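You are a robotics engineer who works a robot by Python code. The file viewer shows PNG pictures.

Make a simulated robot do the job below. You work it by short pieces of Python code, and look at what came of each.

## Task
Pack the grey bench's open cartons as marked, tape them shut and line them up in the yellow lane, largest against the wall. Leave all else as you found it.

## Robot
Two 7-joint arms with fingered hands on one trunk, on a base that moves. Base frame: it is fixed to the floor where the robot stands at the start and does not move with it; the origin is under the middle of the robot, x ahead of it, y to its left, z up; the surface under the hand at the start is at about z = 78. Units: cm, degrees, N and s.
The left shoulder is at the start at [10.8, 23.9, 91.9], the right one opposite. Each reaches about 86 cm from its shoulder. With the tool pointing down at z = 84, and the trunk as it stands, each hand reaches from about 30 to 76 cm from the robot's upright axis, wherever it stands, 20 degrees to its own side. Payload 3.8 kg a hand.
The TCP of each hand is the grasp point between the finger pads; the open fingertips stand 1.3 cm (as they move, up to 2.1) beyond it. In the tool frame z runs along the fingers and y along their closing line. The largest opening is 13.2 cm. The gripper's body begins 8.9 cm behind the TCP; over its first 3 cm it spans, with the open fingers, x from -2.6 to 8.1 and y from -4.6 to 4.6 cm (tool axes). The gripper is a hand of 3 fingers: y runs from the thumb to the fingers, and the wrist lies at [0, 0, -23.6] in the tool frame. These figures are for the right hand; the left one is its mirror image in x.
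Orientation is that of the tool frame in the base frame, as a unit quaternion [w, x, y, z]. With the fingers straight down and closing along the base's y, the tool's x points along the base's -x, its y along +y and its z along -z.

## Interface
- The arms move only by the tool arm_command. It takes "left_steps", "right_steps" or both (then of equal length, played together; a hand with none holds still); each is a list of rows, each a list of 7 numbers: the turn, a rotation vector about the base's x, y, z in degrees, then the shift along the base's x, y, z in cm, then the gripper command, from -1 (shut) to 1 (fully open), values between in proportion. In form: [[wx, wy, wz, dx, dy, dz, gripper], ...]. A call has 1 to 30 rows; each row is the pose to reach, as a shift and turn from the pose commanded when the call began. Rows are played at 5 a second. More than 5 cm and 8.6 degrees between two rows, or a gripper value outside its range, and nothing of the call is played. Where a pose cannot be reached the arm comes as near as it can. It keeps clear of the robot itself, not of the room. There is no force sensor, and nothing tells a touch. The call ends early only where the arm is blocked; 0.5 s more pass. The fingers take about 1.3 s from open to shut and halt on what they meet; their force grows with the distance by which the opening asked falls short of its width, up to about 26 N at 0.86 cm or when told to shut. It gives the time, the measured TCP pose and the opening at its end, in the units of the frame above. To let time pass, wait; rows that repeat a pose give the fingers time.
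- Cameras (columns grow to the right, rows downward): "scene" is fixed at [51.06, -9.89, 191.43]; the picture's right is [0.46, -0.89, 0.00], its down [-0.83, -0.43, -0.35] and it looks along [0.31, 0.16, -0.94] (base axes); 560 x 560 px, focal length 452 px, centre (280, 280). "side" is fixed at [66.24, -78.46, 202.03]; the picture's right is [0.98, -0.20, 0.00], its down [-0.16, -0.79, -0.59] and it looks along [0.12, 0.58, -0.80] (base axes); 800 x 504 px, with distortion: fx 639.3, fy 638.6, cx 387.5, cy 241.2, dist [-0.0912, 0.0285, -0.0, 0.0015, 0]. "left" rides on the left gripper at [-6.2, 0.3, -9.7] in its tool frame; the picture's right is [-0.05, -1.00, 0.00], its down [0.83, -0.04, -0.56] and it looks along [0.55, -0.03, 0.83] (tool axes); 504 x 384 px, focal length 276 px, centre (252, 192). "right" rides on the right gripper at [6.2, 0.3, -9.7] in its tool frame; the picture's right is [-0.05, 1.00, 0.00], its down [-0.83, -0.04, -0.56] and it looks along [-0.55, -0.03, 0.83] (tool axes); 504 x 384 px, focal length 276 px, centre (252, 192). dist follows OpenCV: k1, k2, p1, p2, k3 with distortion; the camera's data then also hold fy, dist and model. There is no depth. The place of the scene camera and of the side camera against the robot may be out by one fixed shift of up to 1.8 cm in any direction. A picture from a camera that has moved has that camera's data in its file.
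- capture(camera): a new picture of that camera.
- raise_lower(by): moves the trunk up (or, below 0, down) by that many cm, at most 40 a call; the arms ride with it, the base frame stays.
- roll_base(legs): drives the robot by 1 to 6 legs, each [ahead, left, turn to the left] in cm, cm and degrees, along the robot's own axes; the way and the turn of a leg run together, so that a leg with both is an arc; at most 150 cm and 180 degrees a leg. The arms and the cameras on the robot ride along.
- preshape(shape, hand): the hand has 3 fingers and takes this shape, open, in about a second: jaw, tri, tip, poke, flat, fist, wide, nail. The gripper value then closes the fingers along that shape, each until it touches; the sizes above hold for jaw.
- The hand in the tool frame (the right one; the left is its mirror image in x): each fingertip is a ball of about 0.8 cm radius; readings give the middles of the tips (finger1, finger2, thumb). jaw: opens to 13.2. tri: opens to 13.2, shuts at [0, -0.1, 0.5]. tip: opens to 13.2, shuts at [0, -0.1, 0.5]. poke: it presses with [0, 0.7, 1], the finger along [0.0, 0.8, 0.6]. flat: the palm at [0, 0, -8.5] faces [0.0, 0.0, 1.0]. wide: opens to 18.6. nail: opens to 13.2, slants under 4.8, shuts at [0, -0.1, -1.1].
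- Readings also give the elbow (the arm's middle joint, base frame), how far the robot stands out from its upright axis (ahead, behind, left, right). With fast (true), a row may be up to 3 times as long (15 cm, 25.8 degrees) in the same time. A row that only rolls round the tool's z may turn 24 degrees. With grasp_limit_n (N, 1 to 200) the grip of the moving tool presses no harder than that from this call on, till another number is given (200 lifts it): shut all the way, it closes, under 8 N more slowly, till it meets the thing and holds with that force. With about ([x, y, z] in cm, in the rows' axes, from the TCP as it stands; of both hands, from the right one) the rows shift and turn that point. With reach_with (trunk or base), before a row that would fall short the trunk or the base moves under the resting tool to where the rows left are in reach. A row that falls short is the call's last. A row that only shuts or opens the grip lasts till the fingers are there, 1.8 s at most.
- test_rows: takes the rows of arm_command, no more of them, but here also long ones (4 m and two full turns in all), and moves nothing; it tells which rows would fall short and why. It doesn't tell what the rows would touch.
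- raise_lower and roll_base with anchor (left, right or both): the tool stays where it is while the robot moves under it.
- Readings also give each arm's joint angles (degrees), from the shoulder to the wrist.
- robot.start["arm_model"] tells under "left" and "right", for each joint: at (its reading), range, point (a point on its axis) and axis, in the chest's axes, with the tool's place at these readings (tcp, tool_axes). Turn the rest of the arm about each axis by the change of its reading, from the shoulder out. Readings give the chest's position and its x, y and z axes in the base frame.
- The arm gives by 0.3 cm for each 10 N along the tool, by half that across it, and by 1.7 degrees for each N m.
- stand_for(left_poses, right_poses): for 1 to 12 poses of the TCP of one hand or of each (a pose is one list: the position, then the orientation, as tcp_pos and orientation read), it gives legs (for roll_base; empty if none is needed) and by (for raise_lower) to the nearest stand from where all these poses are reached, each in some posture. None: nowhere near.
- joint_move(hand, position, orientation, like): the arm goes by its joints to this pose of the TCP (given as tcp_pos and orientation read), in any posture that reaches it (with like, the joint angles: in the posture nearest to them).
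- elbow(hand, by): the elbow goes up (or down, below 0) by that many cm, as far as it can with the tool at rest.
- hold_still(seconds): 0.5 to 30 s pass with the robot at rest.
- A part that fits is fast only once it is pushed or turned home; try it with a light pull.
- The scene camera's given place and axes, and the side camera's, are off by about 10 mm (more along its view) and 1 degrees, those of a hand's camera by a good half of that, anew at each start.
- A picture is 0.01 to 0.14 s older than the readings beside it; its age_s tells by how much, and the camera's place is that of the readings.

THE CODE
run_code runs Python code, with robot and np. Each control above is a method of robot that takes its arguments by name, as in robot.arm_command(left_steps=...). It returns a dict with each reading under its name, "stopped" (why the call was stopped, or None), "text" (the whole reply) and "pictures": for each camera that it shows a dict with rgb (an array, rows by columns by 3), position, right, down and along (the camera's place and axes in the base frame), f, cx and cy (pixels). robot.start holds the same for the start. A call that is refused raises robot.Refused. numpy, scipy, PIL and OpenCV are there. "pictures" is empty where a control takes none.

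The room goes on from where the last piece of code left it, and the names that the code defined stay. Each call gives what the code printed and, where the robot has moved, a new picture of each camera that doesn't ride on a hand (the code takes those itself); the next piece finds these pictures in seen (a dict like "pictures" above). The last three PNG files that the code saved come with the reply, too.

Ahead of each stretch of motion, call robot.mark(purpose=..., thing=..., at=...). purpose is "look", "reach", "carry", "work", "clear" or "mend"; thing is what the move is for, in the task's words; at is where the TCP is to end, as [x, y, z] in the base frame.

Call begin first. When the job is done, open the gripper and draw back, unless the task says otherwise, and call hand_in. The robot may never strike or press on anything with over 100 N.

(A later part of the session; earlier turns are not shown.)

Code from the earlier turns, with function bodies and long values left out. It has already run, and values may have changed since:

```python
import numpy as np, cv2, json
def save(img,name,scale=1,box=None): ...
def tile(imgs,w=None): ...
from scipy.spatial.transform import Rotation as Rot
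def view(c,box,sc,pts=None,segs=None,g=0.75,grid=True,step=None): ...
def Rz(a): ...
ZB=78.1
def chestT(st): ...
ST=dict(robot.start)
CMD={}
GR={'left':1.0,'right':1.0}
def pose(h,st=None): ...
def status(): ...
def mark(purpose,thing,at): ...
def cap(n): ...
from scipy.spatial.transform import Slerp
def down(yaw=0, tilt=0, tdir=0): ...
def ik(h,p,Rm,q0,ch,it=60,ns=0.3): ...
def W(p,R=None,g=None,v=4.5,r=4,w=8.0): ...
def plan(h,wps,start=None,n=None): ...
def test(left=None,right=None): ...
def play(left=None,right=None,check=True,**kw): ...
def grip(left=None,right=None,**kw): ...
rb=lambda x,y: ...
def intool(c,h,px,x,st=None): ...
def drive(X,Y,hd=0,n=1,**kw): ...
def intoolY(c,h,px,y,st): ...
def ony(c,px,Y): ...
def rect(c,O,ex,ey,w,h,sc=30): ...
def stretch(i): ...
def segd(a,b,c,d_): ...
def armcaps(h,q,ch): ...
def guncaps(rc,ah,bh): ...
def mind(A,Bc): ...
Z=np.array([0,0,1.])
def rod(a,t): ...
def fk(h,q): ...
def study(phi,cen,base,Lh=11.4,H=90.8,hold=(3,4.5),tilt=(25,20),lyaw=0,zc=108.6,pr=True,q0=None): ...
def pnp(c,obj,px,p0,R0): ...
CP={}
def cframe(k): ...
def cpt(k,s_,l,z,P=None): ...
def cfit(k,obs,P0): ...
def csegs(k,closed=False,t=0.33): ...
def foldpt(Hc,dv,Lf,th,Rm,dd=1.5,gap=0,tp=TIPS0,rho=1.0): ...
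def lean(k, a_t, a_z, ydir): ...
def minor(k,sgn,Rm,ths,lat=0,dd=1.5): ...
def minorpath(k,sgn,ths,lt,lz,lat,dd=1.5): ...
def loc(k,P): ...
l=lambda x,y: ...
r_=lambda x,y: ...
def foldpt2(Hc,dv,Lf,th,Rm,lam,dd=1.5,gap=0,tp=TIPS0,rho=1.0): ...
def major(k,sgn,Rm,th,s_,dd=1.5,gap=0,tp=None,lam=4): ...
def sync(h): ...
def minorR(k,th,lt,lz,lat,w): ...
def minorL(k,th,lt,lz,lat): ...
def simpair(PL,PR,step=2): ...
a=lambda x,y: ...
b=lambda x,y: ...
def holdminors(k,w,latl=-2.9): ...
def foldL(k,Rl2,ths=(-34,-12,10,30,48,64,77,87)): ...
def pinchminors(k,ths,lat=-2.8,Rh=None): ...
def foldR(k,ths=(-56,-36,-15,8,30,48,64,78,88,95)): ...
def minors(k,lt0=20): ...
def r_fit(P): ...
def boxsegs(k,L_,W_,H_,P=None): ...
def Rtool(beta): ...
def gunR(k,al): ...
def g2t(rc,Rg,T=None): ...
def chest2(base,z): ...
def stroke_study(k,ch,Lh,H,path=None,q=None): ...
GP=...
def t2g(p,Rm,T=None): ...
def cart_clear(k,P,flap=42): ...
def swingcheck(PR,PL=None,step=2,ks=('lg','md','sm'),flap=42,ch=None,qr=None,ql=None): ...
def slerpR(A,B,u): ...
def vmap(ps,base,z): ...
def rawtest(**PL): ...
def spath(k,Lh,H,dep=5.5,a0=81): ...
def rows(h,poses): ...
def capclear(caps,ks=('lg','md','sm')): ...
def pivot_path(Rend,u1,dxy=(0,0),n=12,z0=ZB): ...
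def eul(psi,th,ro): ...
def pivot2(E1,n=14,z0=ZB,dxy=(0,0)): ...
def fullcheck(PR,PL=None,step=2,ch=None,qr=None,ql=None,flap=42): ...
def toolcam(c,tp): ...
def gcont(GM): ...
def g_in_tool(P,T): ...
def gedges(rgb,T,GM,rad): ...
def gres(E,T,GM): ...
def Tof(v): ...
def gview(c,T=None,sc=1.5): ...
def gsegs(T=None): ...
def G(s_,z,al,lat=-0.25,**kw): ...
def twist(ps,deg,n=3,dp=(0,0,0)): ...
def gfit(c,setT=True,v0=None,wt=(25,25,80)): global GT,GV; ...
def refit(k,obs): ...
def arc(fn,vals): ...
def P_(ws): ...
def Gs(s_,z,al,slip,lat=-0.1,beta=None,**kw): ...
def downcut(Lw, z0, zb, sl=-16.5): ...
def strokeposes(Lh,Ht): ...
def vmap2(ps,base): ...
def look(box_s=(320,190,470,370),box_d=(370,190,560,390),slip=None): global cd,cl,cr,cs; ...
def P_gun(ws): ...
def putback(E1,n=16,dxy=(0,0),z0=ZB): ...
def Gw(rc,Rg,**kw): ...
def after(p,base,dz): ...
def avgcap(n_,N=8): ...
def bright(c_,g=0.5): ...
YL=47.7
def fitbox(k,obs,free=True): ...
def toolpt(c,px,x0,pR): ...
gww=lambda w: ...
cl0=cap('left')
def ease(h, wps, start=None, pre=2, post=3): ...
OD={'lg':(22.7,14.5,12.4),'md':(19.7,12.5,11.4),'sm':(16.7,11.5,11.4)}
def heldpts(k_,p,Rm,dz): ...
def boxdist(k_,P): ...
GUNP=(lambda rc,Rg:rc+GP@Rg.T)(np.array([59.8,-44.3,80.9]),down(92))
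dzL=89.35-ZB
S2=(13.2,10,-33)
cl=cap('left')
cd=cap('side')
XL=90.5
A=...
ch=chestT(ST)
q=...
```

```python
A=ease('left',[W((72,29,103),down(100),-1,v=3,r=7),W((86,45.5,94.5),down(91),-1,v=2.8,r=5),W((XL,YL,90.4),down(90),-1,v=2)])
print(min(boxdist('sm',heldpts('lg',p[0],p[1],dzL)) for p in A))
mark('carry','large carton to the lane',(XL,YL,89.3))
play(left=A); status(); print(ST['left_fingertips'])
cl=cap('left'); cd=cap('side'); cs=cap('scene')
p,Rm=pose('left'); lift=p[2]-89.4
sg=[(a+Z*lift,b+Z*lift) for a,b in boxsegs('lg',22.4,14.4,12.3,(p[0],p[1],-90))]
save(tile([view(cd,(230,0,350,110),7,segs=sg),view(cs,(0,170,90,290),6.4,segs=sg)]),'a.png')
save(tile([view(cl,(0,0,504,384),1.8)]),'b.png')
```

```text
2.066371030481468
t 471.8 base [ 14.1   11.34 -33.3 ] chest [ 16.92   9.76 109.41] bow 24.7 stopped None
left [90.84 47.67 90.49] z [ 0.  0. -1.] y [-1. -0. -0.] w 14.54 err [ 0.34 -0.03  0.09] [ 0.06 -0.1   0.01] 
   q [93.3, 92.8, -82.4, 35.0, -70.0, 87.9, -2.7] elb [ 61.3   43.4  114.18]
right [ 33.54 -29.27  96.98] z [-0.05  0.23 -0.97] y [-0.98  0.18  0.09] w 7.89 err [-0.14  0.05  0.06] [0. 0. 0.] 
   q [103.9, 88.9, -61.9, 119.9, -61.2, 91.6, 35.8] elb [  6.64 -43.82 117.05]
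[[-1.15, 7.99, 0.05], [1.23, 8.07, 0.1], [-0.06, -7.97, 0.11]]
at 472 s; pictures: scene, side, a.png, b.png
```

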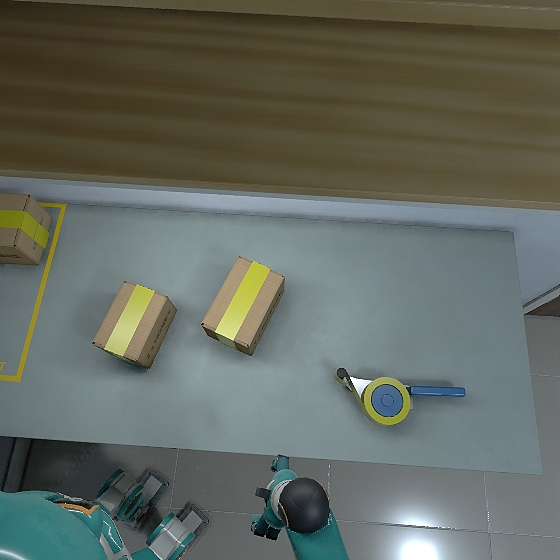

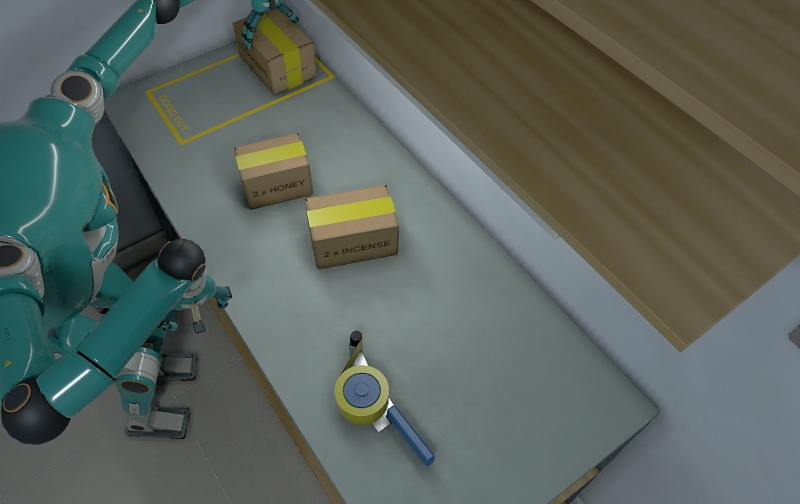

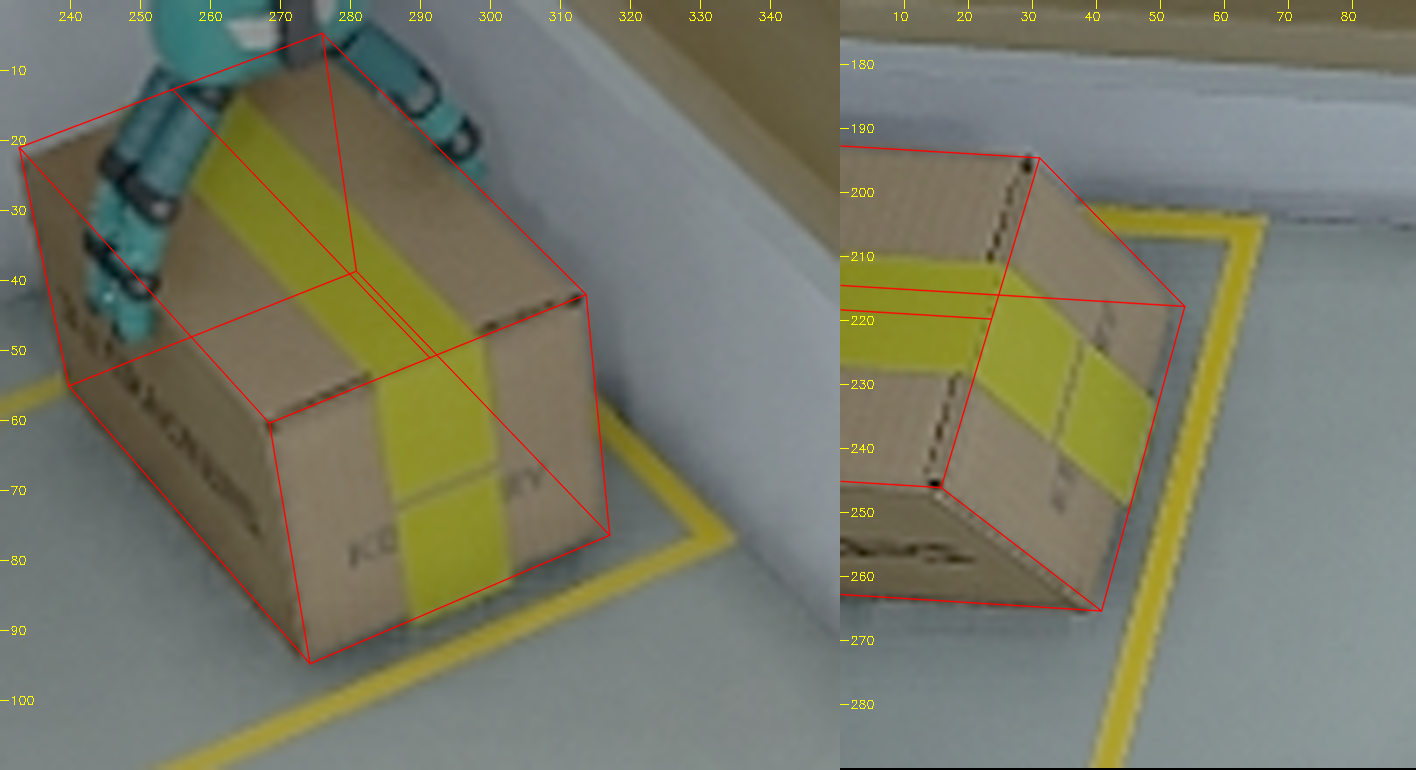

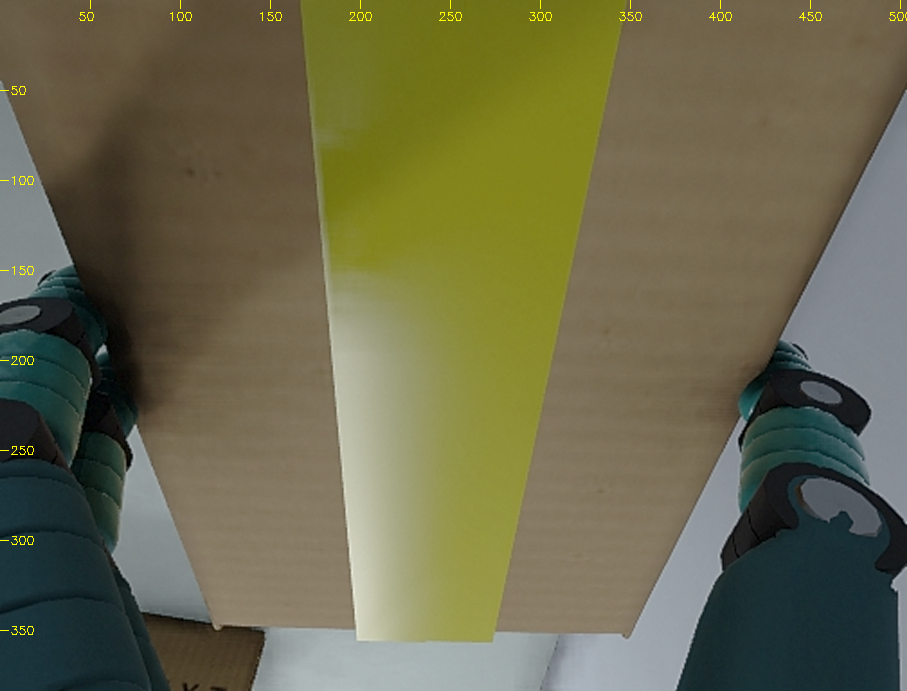

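```python
g17=gww(16.8)
play(left=plan('left',[W((XL,YL,89.15),down(90),-1,v=0.5)]))
status()
mark('clear','large carton',(XL-1,YL,93.5))
grip(left=g17); print(ST['left_fingertips'])
cM=cpt('md',3.0,0.5,94.5); Rm_=down(180+CP['md'][2])
A=ease('left',[W((XL-0.3,YL,92.6),down(90),g17,v=1.5,r=2),W((84,36,95),down(100),g17,v=4.2,r=8),W(cM,Rm_,g17,v=4.4)])
print(len(A),test(left=A))
mark('reach','medium carton',cM)
play(left=A); status()
cl=cap('left'); cd=cap('side'); cs=cap('scene')
sg=boxsegs('lg',22.4,14.4,12.3,(90.7,47.8,-90))
save(tile([view(cd,(220,0,350,110),6,segs=sg),view(cs,(0,170,90,290),6,segs=sg)]),'a.png')
save(tile([view(cl,(0,0,504,384),2.4,segs=boxsegs('md',19.4,12.4,11.35))]),'b.png')
```

```text
t 473.1 base [ 14.11  11.35 -33.3 ] chest [ 16.87   9.74 109.42] bow 24.7 stopped None
left [90.64 47.64 89.49] z [ 0.  0. -1.] y [-1. -0.  0.] w 14.58 err [ 0.14 -0.06  0.34] [0.   0.   0.01] 
   q [91.7, 93.1, -82.3, 36.5, -69.0, 86.6, -2.0] elb [ 61.01  43.9  113.85]
right [ 33.51 -29.29  96.97] z [-0.05  0.23 -0.97] y [-0.98  0.18  0.09] w 7.89 err [-0.17  0.03  0.05] [0. 0. 0.] 
   q [103.9, 88.9, -61.9, 119.9, -61.2, 91.6, 35.8] elb [  6.64 -43.82 117.05]
[[-1.25, 9.19, -0.58], [1.16, 9.18, -0.65], [0.06, -9.27, -0.8]]
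22 (True, 'every row is in reach')
t 479.1 base [ 14.1   11.34 -33.3 ] chest [ 16.93   9.71 109.55] bow 24.5 stopped None
left [ 72.07 -18.34  94.55] z [-0.  0. -1.] y [-0.37 -0.93 -0.  ] w 16.6 err [ 0.29 -0.18  0.05] [0.19 0.17 0.01] 
   q [121.4, 30.9, -80.3, 43.1, -80.6, 94.2, 140.0] elb [ 60.14   8.89 115.85]
right [ 33.52 -29.28  96.99] z [-0.05  0.23 -0.97] y [-0.98  0.18  0.09] w 7.89 err [-0.17  0.04  0.07] [0. 0. 0.] 
   q [103.6, 88.8, -62.1, 119.9, -61.4, 91.4, 35.7] elb [  6.66 -44.04 116.84]
at 479 s; pictures: scene, side, a.png, b.png
```

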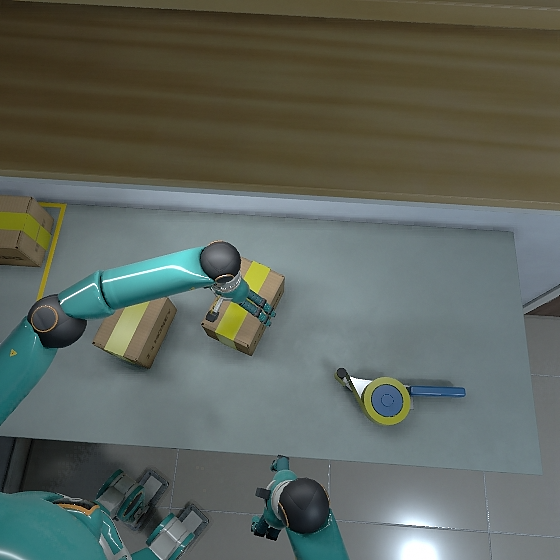

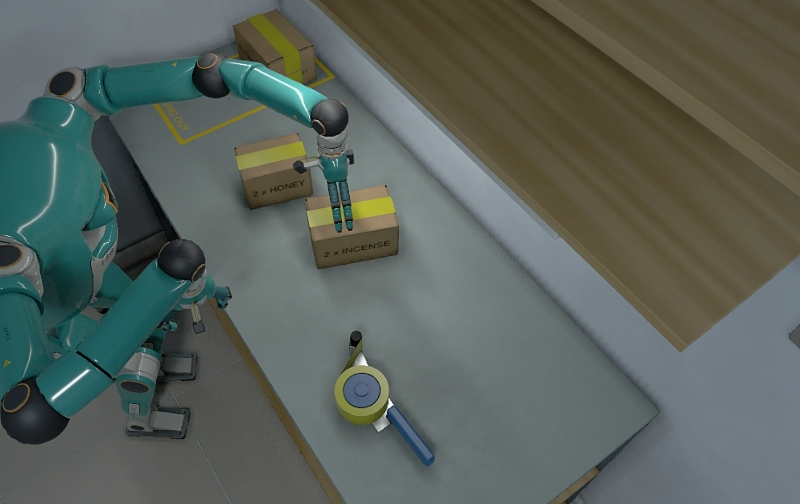

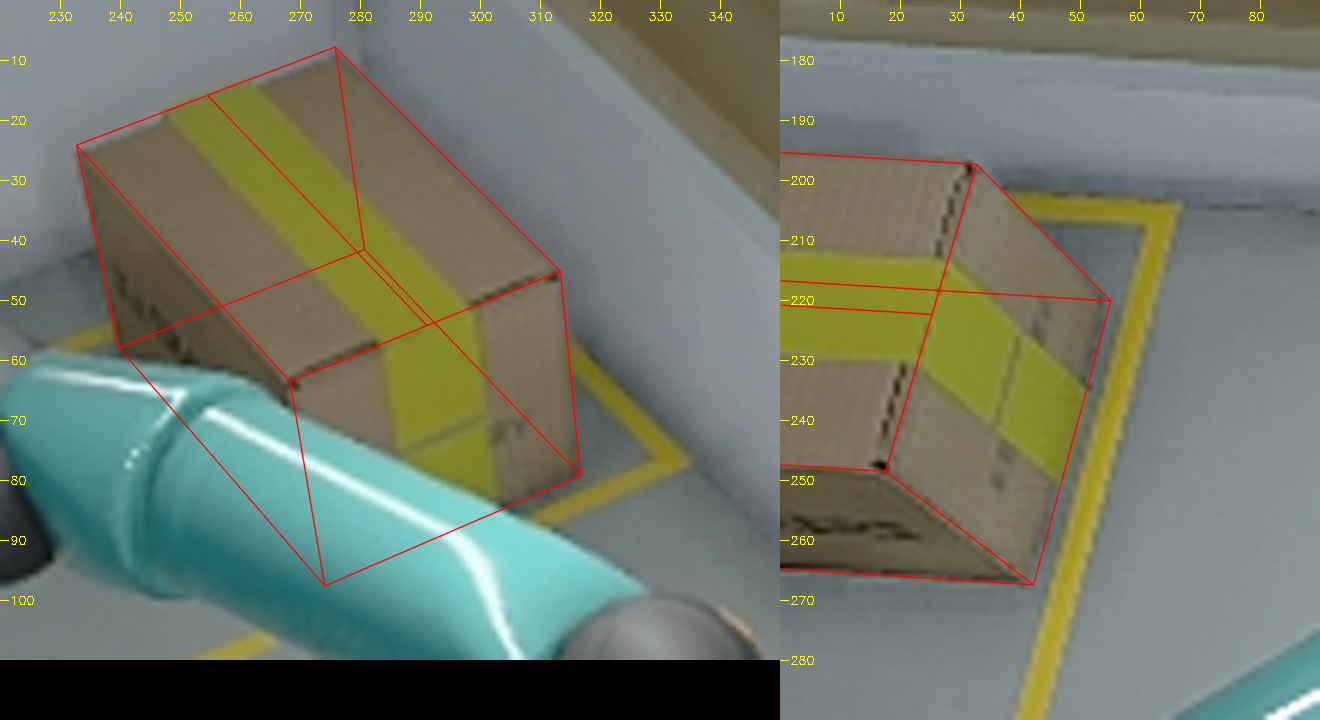

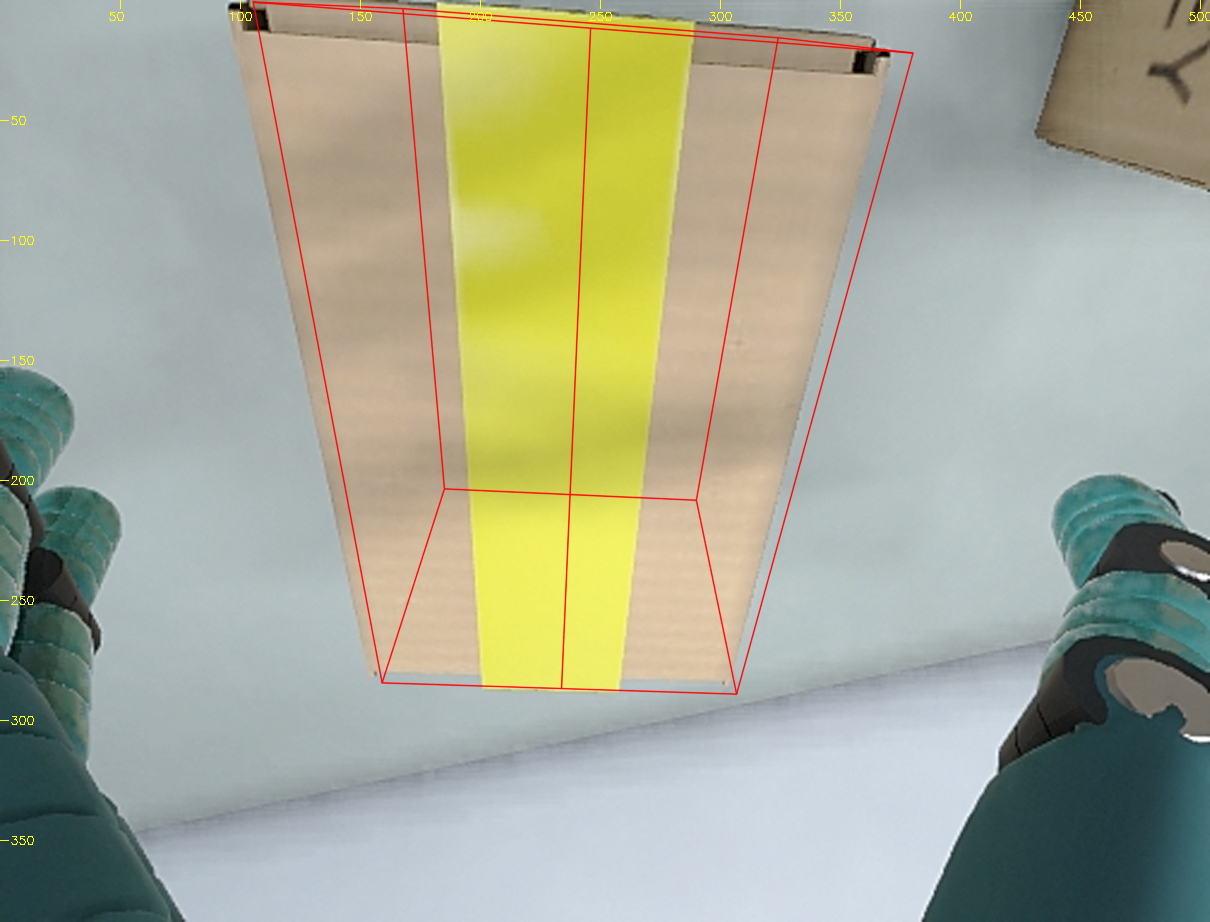

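```python
CP['lg']=np.array([90.7,47.8,-90.])
CP['md'][:2]=cpt('md',0.05,-0.42,0)[:2]; Rm_=down(180+CP['md'][2]); pg=cpt('md',0,0,88.3)-np.array([0.15,-0.1,0])
mark('reach','medium carton',pg)
play(left=plan('left',[W(pg+Z*3.2,Rm_,gww(15.5),v=2,r=1.5),W(pg,Rm_,gww(15),v=1.5)]))
grip(left=-1); status(); print(ST['left_fingertips']); cl0=cap('left')
mark('carry','medium carton to the lane',pg+Z*1.5)
play(left=plan('left',[W(pg+Z*1.5,Rm_,-1,v=0.5)])); status(); print(ST['left_fingertips'])
cl=cap('left'); save(tile([view(cl0,(0,0,504,384),1.5),view(cl,(0,0,504,384),1.5)]),'a.png')
```

```text
t 482.7 base [ 14.11  11.35 -33.3 ] chest [ 16.92   9.74 109.55] bow 24.4 stopped None
left [ 74.05 -20.14  88.54] z [-0.  0. -1.] y [-0.37 -0.93 -0.  ] w 12.41 err [ 0.02 -0.13  0.24] [0.09 0.21 0.01] 
   q [117.8, 18.6, -81.7, 19.8, -82.2, 90.2, 127.5] elb [ 56.56   3.88 111.79]
right [ 33.51 -29.25  97.  ] z [-0.05  0.23 -0.97] y [-0.98  0.18  0.09] w 7.89 err [-0.18  0.07  0.08] [0. 0. 0.] 
   q [103.6, 88.8, -62.1, 119.9, -61.4, 91.4, 35.7] elb [  6.66 -44.04 116.84]
[[-1.25, 6.77, 0.36], [1.13, 6.79, 0.55], [0.03, -7.14, 0.49]]
t 484.5 base [ 14.11  11.35 -33.3 ] chest [ 16.98   9.74 109.55] bow 24.5 stopped None
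left [ 74.22 -20.08  89.85] z [-0.  0. -1.] y [-0.37 -0.93 -0.  ] w 12.43 err [ 0.19 -0.07  0.05] [0.19 0.17 0.01] 
   q [118.9, 19.3, -81.6, 20.2, -82.1, 91.5, 127.7] elb [ 56.76   4.15 112.32]
right [ 33.56 -29.26  96.99] z [-0.05  0.23 -0.97] y [-0.98  0.18  0.09] w 7.89 err [-0.13  0.06  0.07] [0. 0. 0.] 
   q [103.6, 88.8, -62.1, 119.9, -61.4, 91.3, 35.7] elb [  6.66 -44.04 116.84]
[[-1.25, 6.77, 0.36], [1.13, 6.79, 0.55], [0.03, -7.14, 0.49]]
at 484 s; pictures: scene, side, a.png
```

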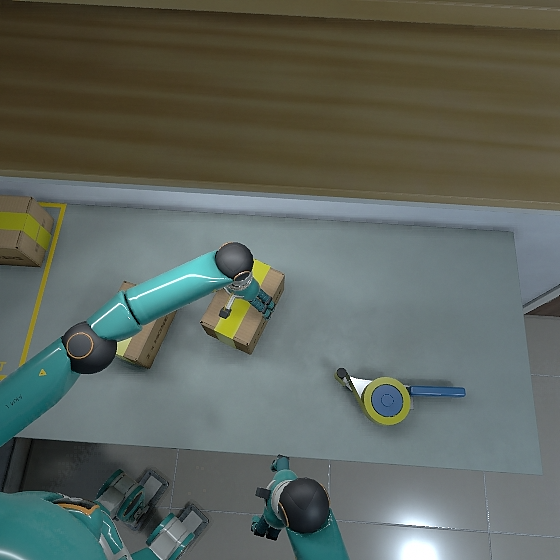

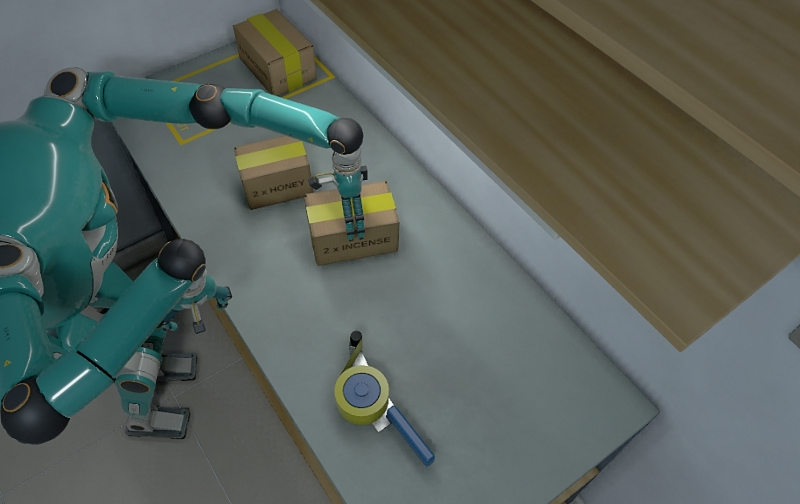

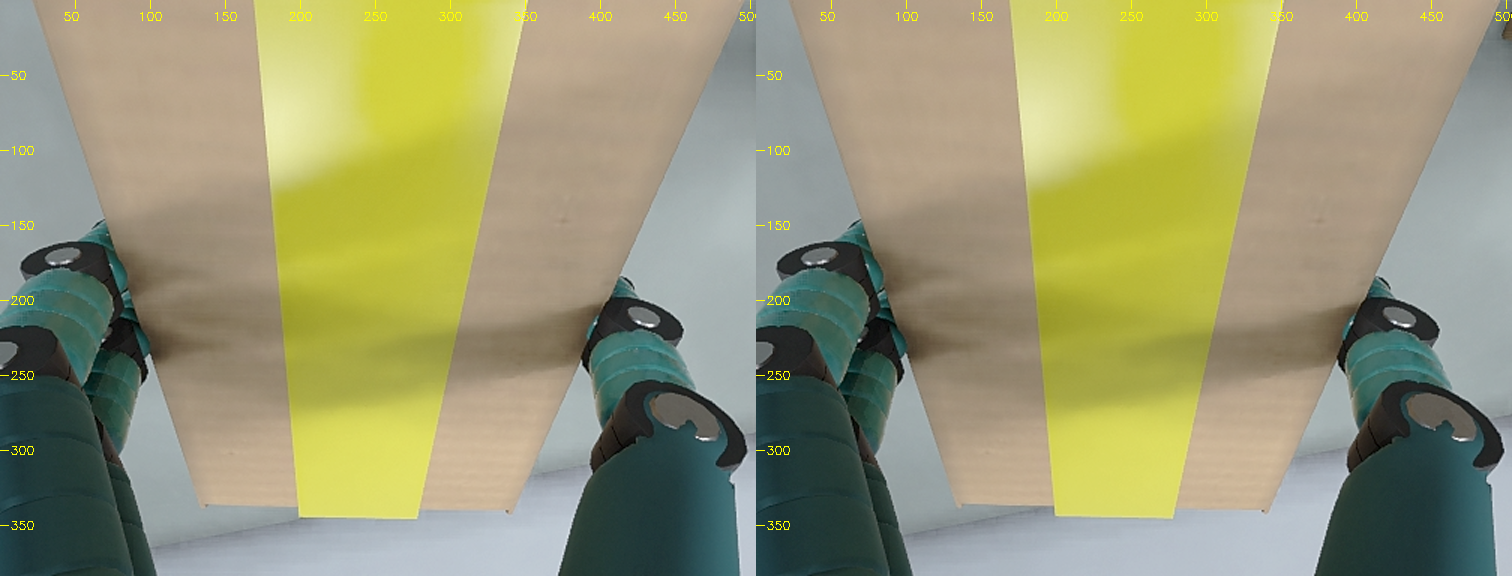

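```python
dzM=88.5-ZB; XM=73.9
A=ease('left',[W((71.5,-16,101),down(152),-1,v=2.4,r=6),W((70.5,-4,102.2),down(138),-1,v=3,r=5),W((71,27,102.2),down(102),-1,v=3.2,r=7),W((73,YL-1,94),down(90),-1,v=2.8,r=4),W((XM,YL,89.6),down(90),-1,v=1.6)])
ch=chestT(ST); q=ST['left_joint angles']; cl_=[]
for i,p in enumerate(A):
    P=heldpts('md',p[0],p[1],dzM); cl_.append((boxdist('sm',P),boxdist('lg',P)))
    if i%4==0 or i==len(A)-1:
        q,e,el=ik('left',p[0],p[1],q,ch); print(np.round(p[0],1),'sm %.1f lg %.1f'%cl_[-1],'e %.1f'%e,np.round(q).astype(int),np.round(el))
print(len(A),np.min(cl_,0)); ok,txt=test(left=A); print(txt)
if ok and np.min(cl_)>1.7:
    mark('carry','medium carton to the lane',(XM,YL,88.4))
    play(left=A); status(); print(ST['left_fingertips'])
    cl=cap('left'); cd=cap('side'); cs=cap('scene')
    p,Rm=pose('left'); lift=p[2]-88.5
    sg=[(a+Z*lift,b+Z*lift) for a,b in boxsegs('md',19.4,12.4,11.3,(p[0]+0.2,p[1],-90))]
    save(tile([view(cd,(180,10,330,130),6,segs=sg),view(cs,(0,190,90,330),5.2,segs=sg)]),'a.png')
    save(tile([view(cl,(0,0,504,384),1.8)]),'b.png')
```

```text
[ 73.9 -19.8  90.3] sm 10.3 lg 49.5 e 0.0 [120  23 -86  27 -78  90 131] [ 58.   5. 113.]
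[ 72.2 -16.8  97.7] sm 7.2 lg 46.6 e 0.0 [128  35 -93  47 -68  91 135] [ 60.  11. 120.]
[ 70.9  -8.9 101.7] sm 1.8 lg 38.4 e 0.0 [135  53 -96  72 -64  90 132] [ 62.  20. 124.]
[ 70.6   3.  102.2] sm 2.3 lg 26.2 e 0.0 [134  74 -94  95 -66  91 120] [ 63.  32. 124.]
[ 70.8  15.3 102.2] sm 2.3 lg 14.8 e 0.0 [131  95 -89 107 -69  96  99] [ 60.  43. 122.]
[ 71.1  27.  101.5] sm 3.8 lg 7.9 e 0.0 [120 113 -81 111 -70  98  72] [ 54.  51. 120.]
[72.1 37.4 97.9] sm 13.9 lg 5.0 e 0.0 [105 126 -79 108 -71  90  46] [ 47.  54. 120.]
[73.1 46.2 93.5] sm 22.9 lg 4.0 e 0.0 [ 96 131 -86 100 -69  79  23] [ 45.  55. 122.]
[73.9 47.7 89.6] sm 24.6 lg 3.3 e 0.0 [ 89 129 -89  98 -67  71  19] [ 46.  54. 122.]
33 [1.81 3.3 ]
every row is in reach
t 492.2 base [ 14.1   11.34 -33.3 ] chest [ 16.91   9.72 109.29] bow 24.7 stopped None
left [74.02 47.6  89.49] z [ 0.  0. -1.] y [-1. -0. -0.] w 12.37 err [ 0.12 -0.1  -0.11] [ 0.06 -0.1   0.17] 
   q [103.2, 129.1, -97.0, 97.2, -72.2, 75.5, 20.9] elb [ 45.86  55.08 119.6 ]
right [ 33.54 -29.27  96.99] z [-0.05  0.23 -0.97] y [-0.98  0.18  0.09] w 7.89 err [-0.14  0.05  0.07] [0. 0. 0.] 
   q [104.0, 88.9, -61.9, 119.9, -61.1, 91.7, 35.8] elb [  6.57 -44.07 116.56]
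[[-1.25, 6.77, 0.36], [1.13, 6.79, 0.55], [0.03, -7.14, 0.49]]
at 492 s; pictures: scene, side, a.png, b.png
```

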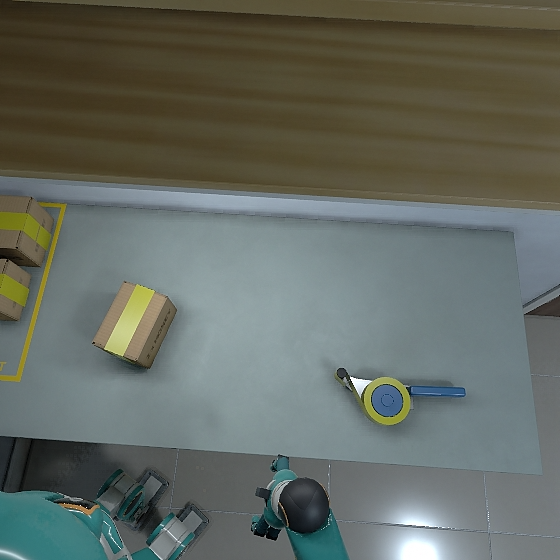

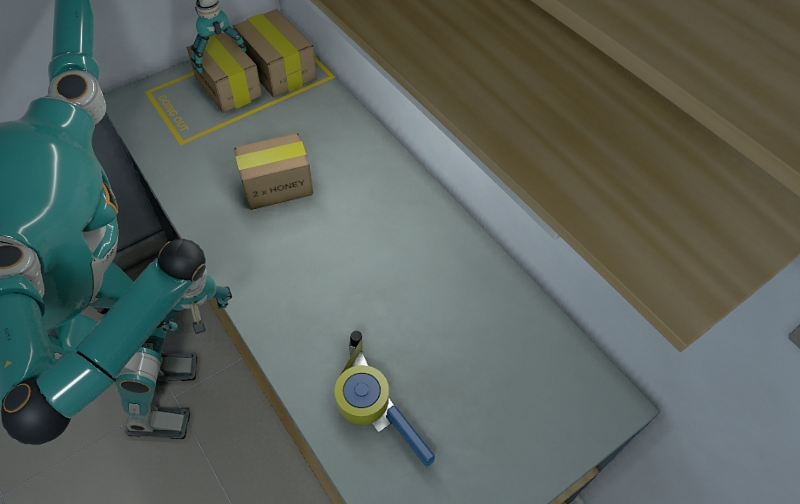

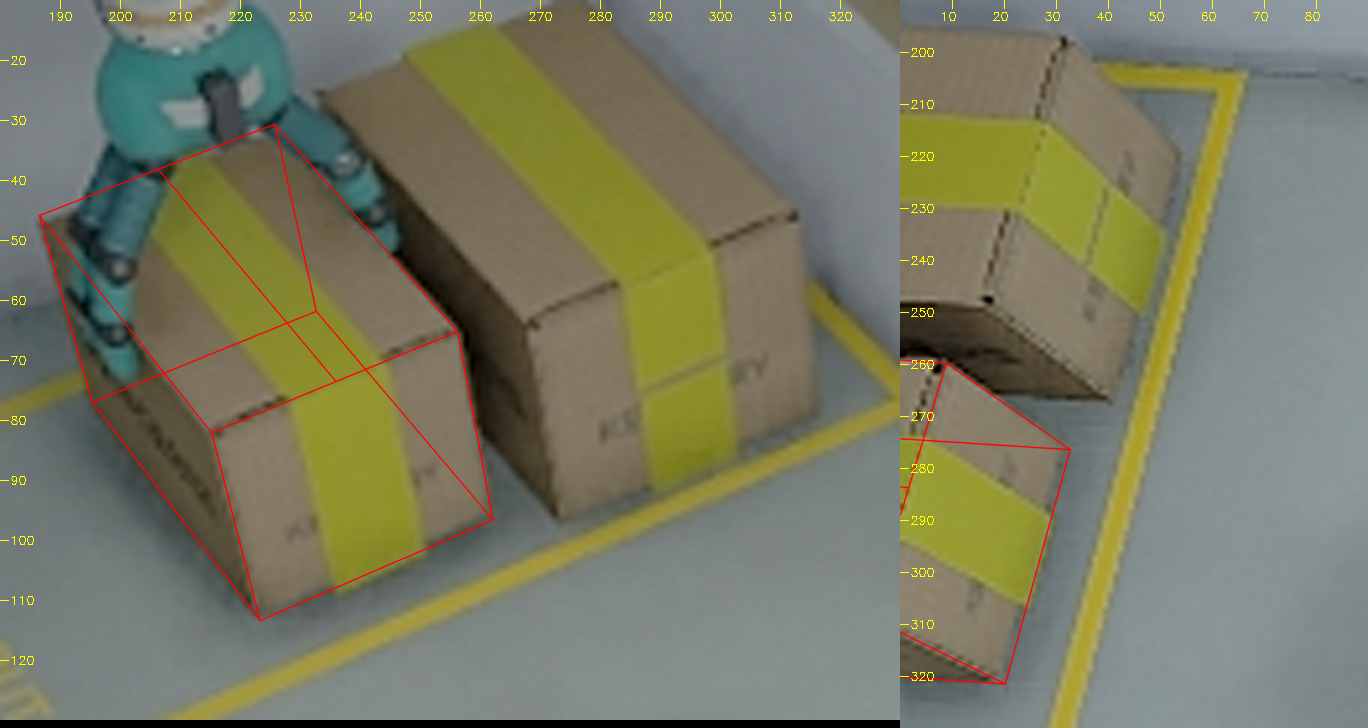

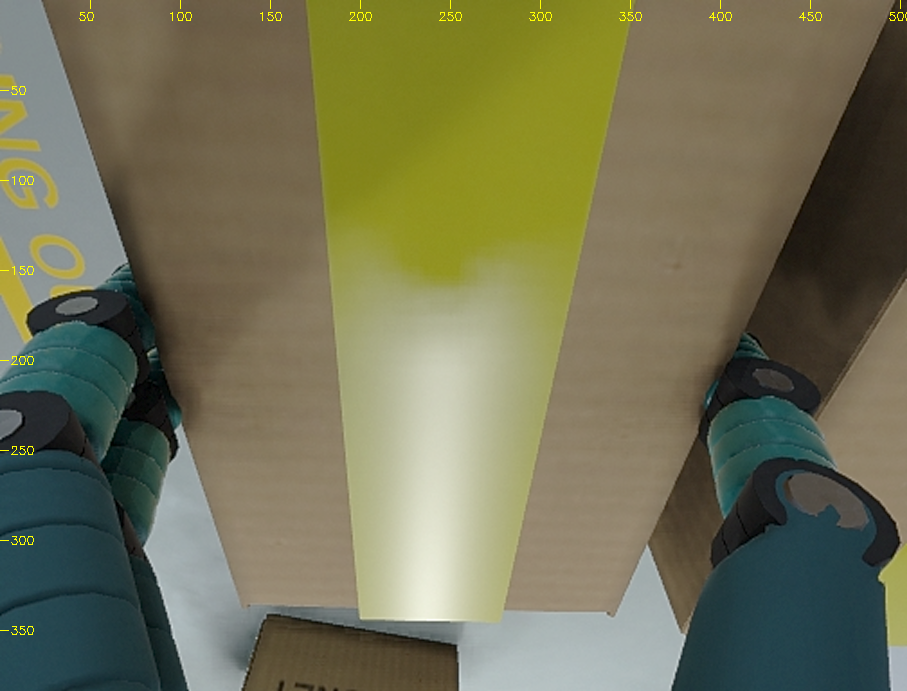

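```python
play(left=plan('left',[W((XM,YL+0.1,88.35),down(90),-1,v=0.5)])); status()
g14=gww(13.9)
mark('clear','medium carton',(XM,YL,93))
grip(left=g14); print(ST['left_fingertips'])
cS=cpt('sm',2.5,0,94.5); Rs_=down(180+CP['sm'][2])
A=ease('left',[W((XM,YL,92.8),down(90),g14,v=1.5,r=1.5),W((71,36,95),down(105),g14,v=4.0,r=6),W(cS,Rs_,gww(14.5),v=4.4)])
print(len(A),test(left=A))
mark('reach','small carton',cS)
play(left=A); status()
CP['md']=np.array([74.2,47.75,-90.])
cl=cap('left'); cd=cap('side'); cs=cap('scene')
save(tile([view(cl,(0,0,504,384),2.4,segs=boxsegs('sm',16.4,11.4,11.35))]),'b.png')
```

```text
t 493.2 base [ 14.11  11.35 -33.3 ] chest [ 16.89   9.72 109.29] bow 24.7 stopped None
left [74.09 47.89 88.39] z [ 0.  0. -1.] y [-1. -0. -0.] w 12.37 err [0.19 0.09 0.04] [ 0.06 -0.1   0.27] 
   q [102.4, 128.7, -98.6, 97.2, -72.1, 73.3, 20.5] elb [ 45.96  54.87 120.16]
right [ 33.52 -29.27  97.  ] z [-0.05  0.23 -0.97] y [-0.98  0.18  0.09] w 7.89 err [-0.16  0.05  0.08] [0. 0. 0.] 
   q [104.0, 88.9, -61.9, 119.9, -61.1, 91.7, 35.8] elb [  6.46 -44.04 116.69]
[[-1.18, 7.67, 0.25], [1.25, 7.69, 0.3], [0.07, -7.85, 0.24]]
17 (True, 'every row is in reach')
t 498.5 base [ 14.1   11.34 -33.3 ] chest [ 16.8    9.85 109.57] bow 24.4 stopped None
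left [65.37  6.86 94.6 ] z [-0.  0. -1.] y [-0.28 -0.96 -0.  ] w 14.4 err [-0.05 -0.07  0.1 ] [0.04 0.11 0.06] 
   q [112.0, 81.9, -74.9, 115.0, -76.2, 89.4, 165.6] elb [ 63.54  36.9  117.74]
right [ 33.53 -29.28  96.98] z [-0.05  0.23 -0.97] y [-0.98  0.18  0.09] w 7.89 err [-0.16  0.04  0.06] [0. 0. 0.] 
   q [103.5, 88.7, -62.2, 119.9, -61.5, 91.3, 35.6] elb [  6.39 -44.04 116.94]
at 498 s; pictures: scene, side, b.png
```

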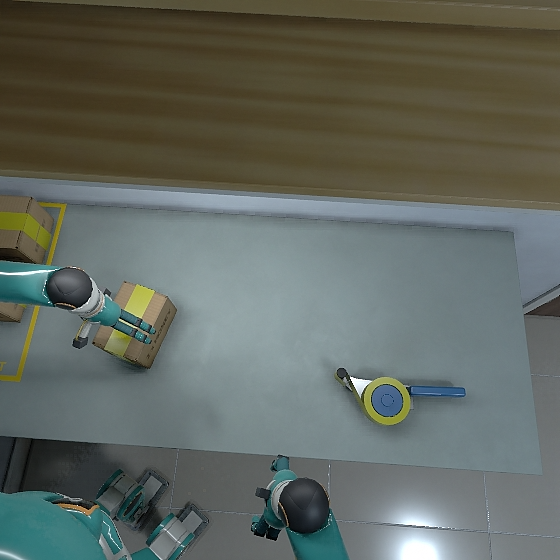

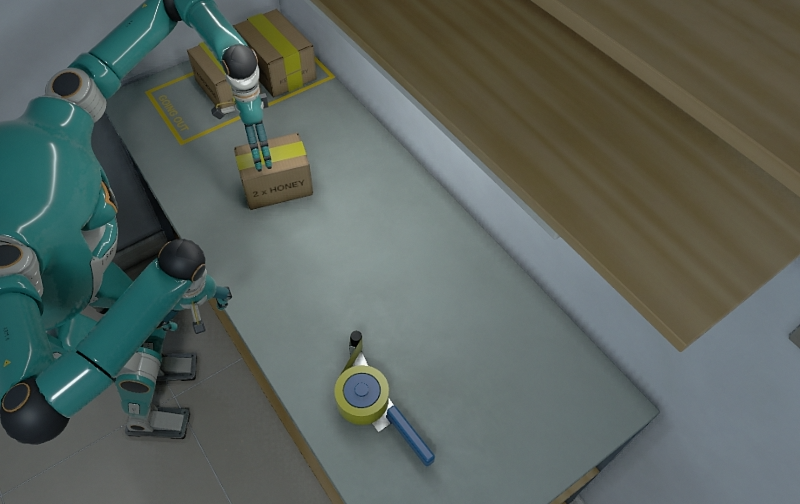

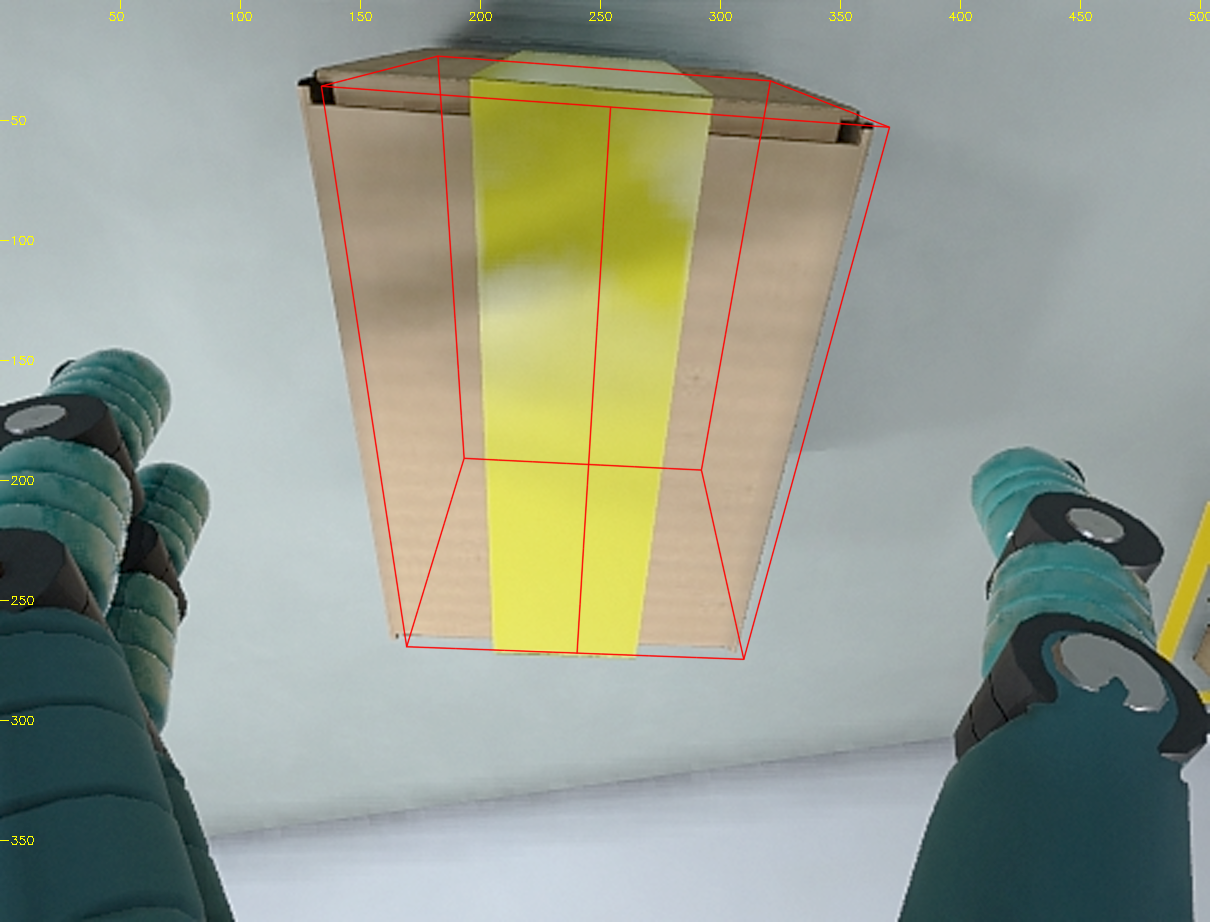

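```python
CP['sm'][:2]=cpt('sm',0.05,-0.22,0)[:2]; pg=cpt('sm',0,0,88.2)
mark('reach','small carton',pg)
play(left=plan('left',[W(pg+Z*3.2,Rs_,gww(14.2),v=2,r=1.5),W(pg,Rs_,gww(13.8),v=1.5)]))
grip(left=-1); status(); print(ST['left_fingertips']); cl0=cap('left'); z0S=pose('left')[0][2]
mark('carry','small carton to the lane',pg+Z*2.5)
play(left=plan('left',[W(pg+Z*2.5,Rs_,-1,v=0.7)])); status(); print(ST['left_fingertips'])
cl=cap('left'); save(tile([view(cl0,(0,0,504,384),1.5),view(cl,(0,0,504,384),1.5)]),'a.png')
```

```text
t 501.6 base [ 14.1   11.34 -33.3 ] chest [ 16.86   9.69 109.67] bow 24.3 stopped None
left [67.61  5.94 88.14] z [-0.  0. -1.] y [-0.28 -0.96 -0.  ] w 11.49 err [-0.1  -0.09 -0.06] [0.04 0.11 0.06] 
   q [106.0, 78.4, -79.0, 110.9, -82.8, 82.5, 163.1] elb [ 64.47  35.62 115.41]
right [ 33.52 -29.27  96.99] z [-0.05  0.23 -0.97] y [-0.98  0.18  0.09] w 7.89 err [-0.16  0.05  0.07] [0. 0. 0.] 
   q [103.3, 88.7, -62.3, 119.9, -61.5, 91.2, 35.6] elb [  6.39 -44.04 116.94]
[[-1.2, 6.35, 0.48], [1.18, 6.52, 0.61], [0.06, -6.47, 0.53]]
t 503.0 base [ 14.1   11.34 -33.3 ] chest [ 16.88   9.67 109.66] bow 24.3 stopped None
left [67.72  5.92 90.65] z [-0. -0. -1.] y [-0.28 -0.96  0.  ] w 11.23 err [ 0.01 -0.11 -0.05] [-0.11  0.04  0.06] 
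   q [108.1, 79.2, -77.3, 110.4, -80.4, 85.4, 162.5] elb [ 64.17  35.38 116.21]
right [ 33.55 -29.29  96.99] z [-0.05  0.23 -0.97] y [-0.98  0.18  0.09] w 7.89 err [-0.14  0.03  0.07] [0. 0. 0.] 
   q [103.3, 88.7, -62.3, 119.9, -61.5, 91.2, 35.6] elb [  6.39 -44.04 116.94]
[[-1.15, 6.41, 0.49], [1.12, 6.42, 0.62], [0.06, -6.47, 0.53]]
at 503 s; pictures: scene, side, a.png
```

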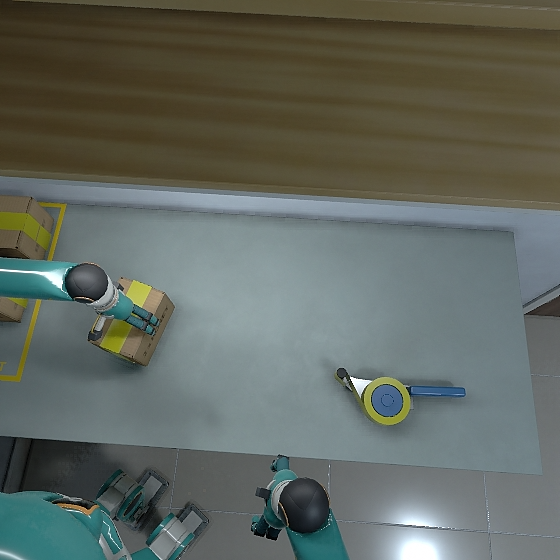

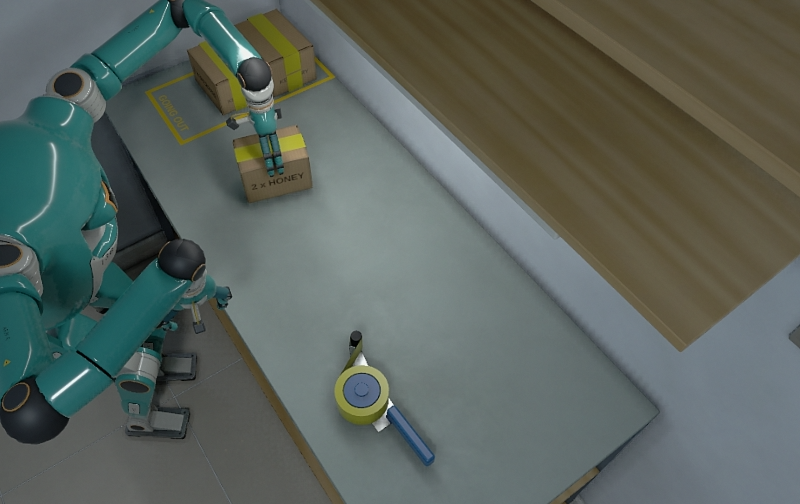

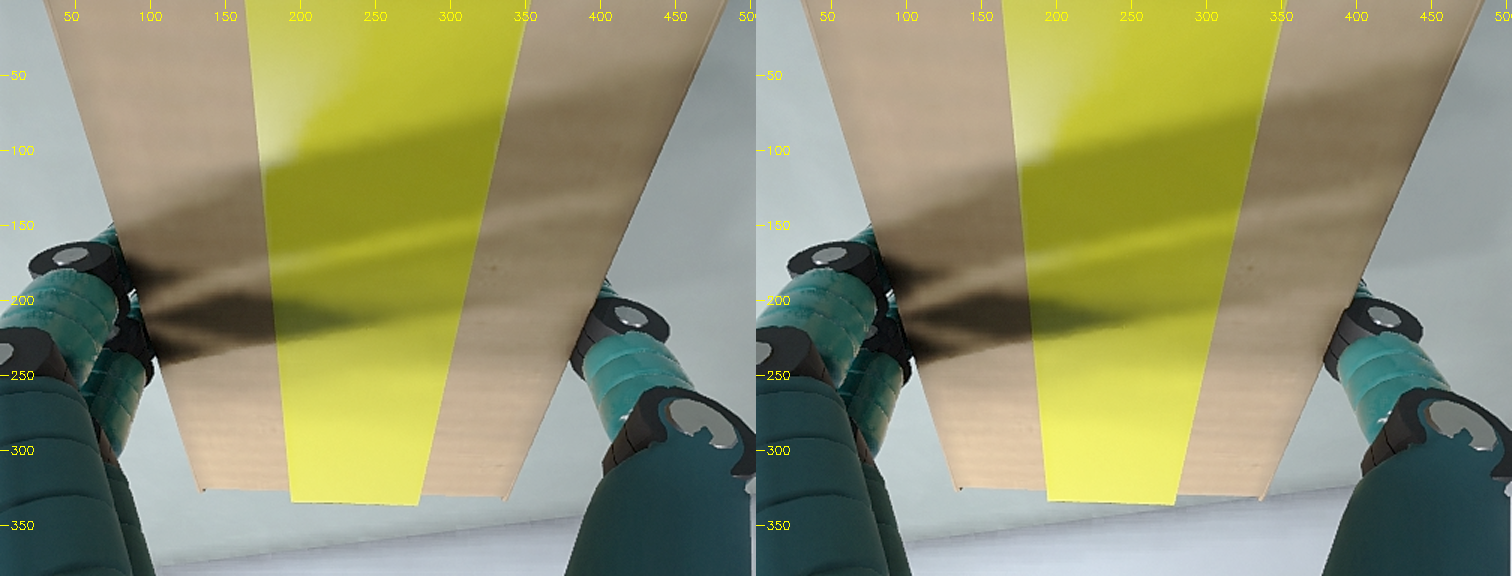

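```python
XS=59.3
def pushR(th=20,yw=175): return Rz(yw-180)@down(180,th,0)
keys=[((XS,YL,90),down(90)),((XS,YL,88.2),down(90)),((XS-1,YL,93),down(90)),((49,YL,93),down(140,10,0)),((49.5,YL,83),pushR()),((63,YL,83),pushR()),((50,YL-5,97),pushR())]
for S3 in[(2,0,0),(4,2,0),(0,4,3),(5,0,5),(3,5,-5)]:
    ch=chest2(S3,109.6); q=ST['left_joint angles']; st=after((*CMD['left'],-1),S3,0); print(S3,'ride to',np.round(st[0]))
    out=[]
    for p,R_ in [st[:2]]+keys:
        q,e,el=ik('left',p,R_,q,ch); out.append('e%.1f q4 %d q7 %d elY %d'%(e,q[3],q[6],el[1]))
    print('   ',out)
    print('   ',rawtest(left=vmap2([(np.array(p,float),R_,-1) for p,R_ in keys],S3)))
```

```text
(2, 0, 0) ride to [50. 25. 91.]
    ['e0.0 q4 111 q7 161 elY 47', 'e0.0 q4 66 q7 7 elY 48', 'e0.0 q4 67 q7 7 elY 48', 'e0.0 q4 69 q7 8 elY 49', 'e0.0 q4 104 q7 68 elY 54', 'e0.0 q4 110 q7 108 elY 54', 'e0.0 q4 79 q7 97 elY 51', 'e0.0 q4 114 q7 113 elY 54']
    every row is in reach
(4, 2, 0) ride to [52. 27. 91.]
    ['e0.0 q4 111 q7 161 elY 49', 'e0.0 q4 76 q7 13 elY 51', 'e0.0 q4 76 q7 13 elY 51', 'e0.0 q4 78 q7 14 elY 52', 'e0.0 q4 110 q7 73 elY 56', 'e0.0 q4 116 q7 114 elY 56', 'e0.0 q4 87 q7 104 elY 54', 'e0.0 q4 120 q7 117 elY 56']
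    every row is in reach
(0, 4, 3) ride to [46. 31. 91.]
    ['e0.0 q4 111 q7 161 elY 52', 'e0.0 q4 61 q7 10 elY 50', 'e0.0 q4 62 q7 10 elY 50', 'e0.0 q4 64 q7 11 elY 50', 'e0.0 q4 102 q7 75 elY 57', 'e0.0 q4 109 q7 117 elY 58', 'e0.0 q4 75 q7 102 elY 53', 'e0.0 q4 112 q7 120 elY 57']
    every row is in reach
(5, 0, 5) ride to [50. 29. 91.]
    ['e0.0 q4 111 q7 161 elY 49', 'e0.0 q4 71 q7 9 elY 50', 'e0.0 q4 71 q7 10 elY 50', 'e0.0 q4 73 q7 10 elY 50', 'e0.0 q4 106 q7 70 elY 54', 'e0.0 q4 112 q7 110 elY 55', 'e0.0 q4 82 q7 100 elY 52', 'e0.0 q4 116 q7 114 elY 55']
    every row is in reach
(3, 5, -5) ride to [53. 26. 91.]
    ['e0.0 q4 111 q7 161 elY 49', 'e0.0 q4 82 q7 18 elY 54', 'e0.0 q4 82 q7 18 elY 54', 'e0.0 q4 84 q7 19 elY 54', 'e0.0 q4 115 q7 77 elY 58', 'e0.0 q4 121 q7 121 elY 58', 'e0.0 q4 93 q7 110 elY 56', 'e0.0 q4 124 q7 122 elY 58']
    every row is in reach
at 503 s; pictures: scene, side
```

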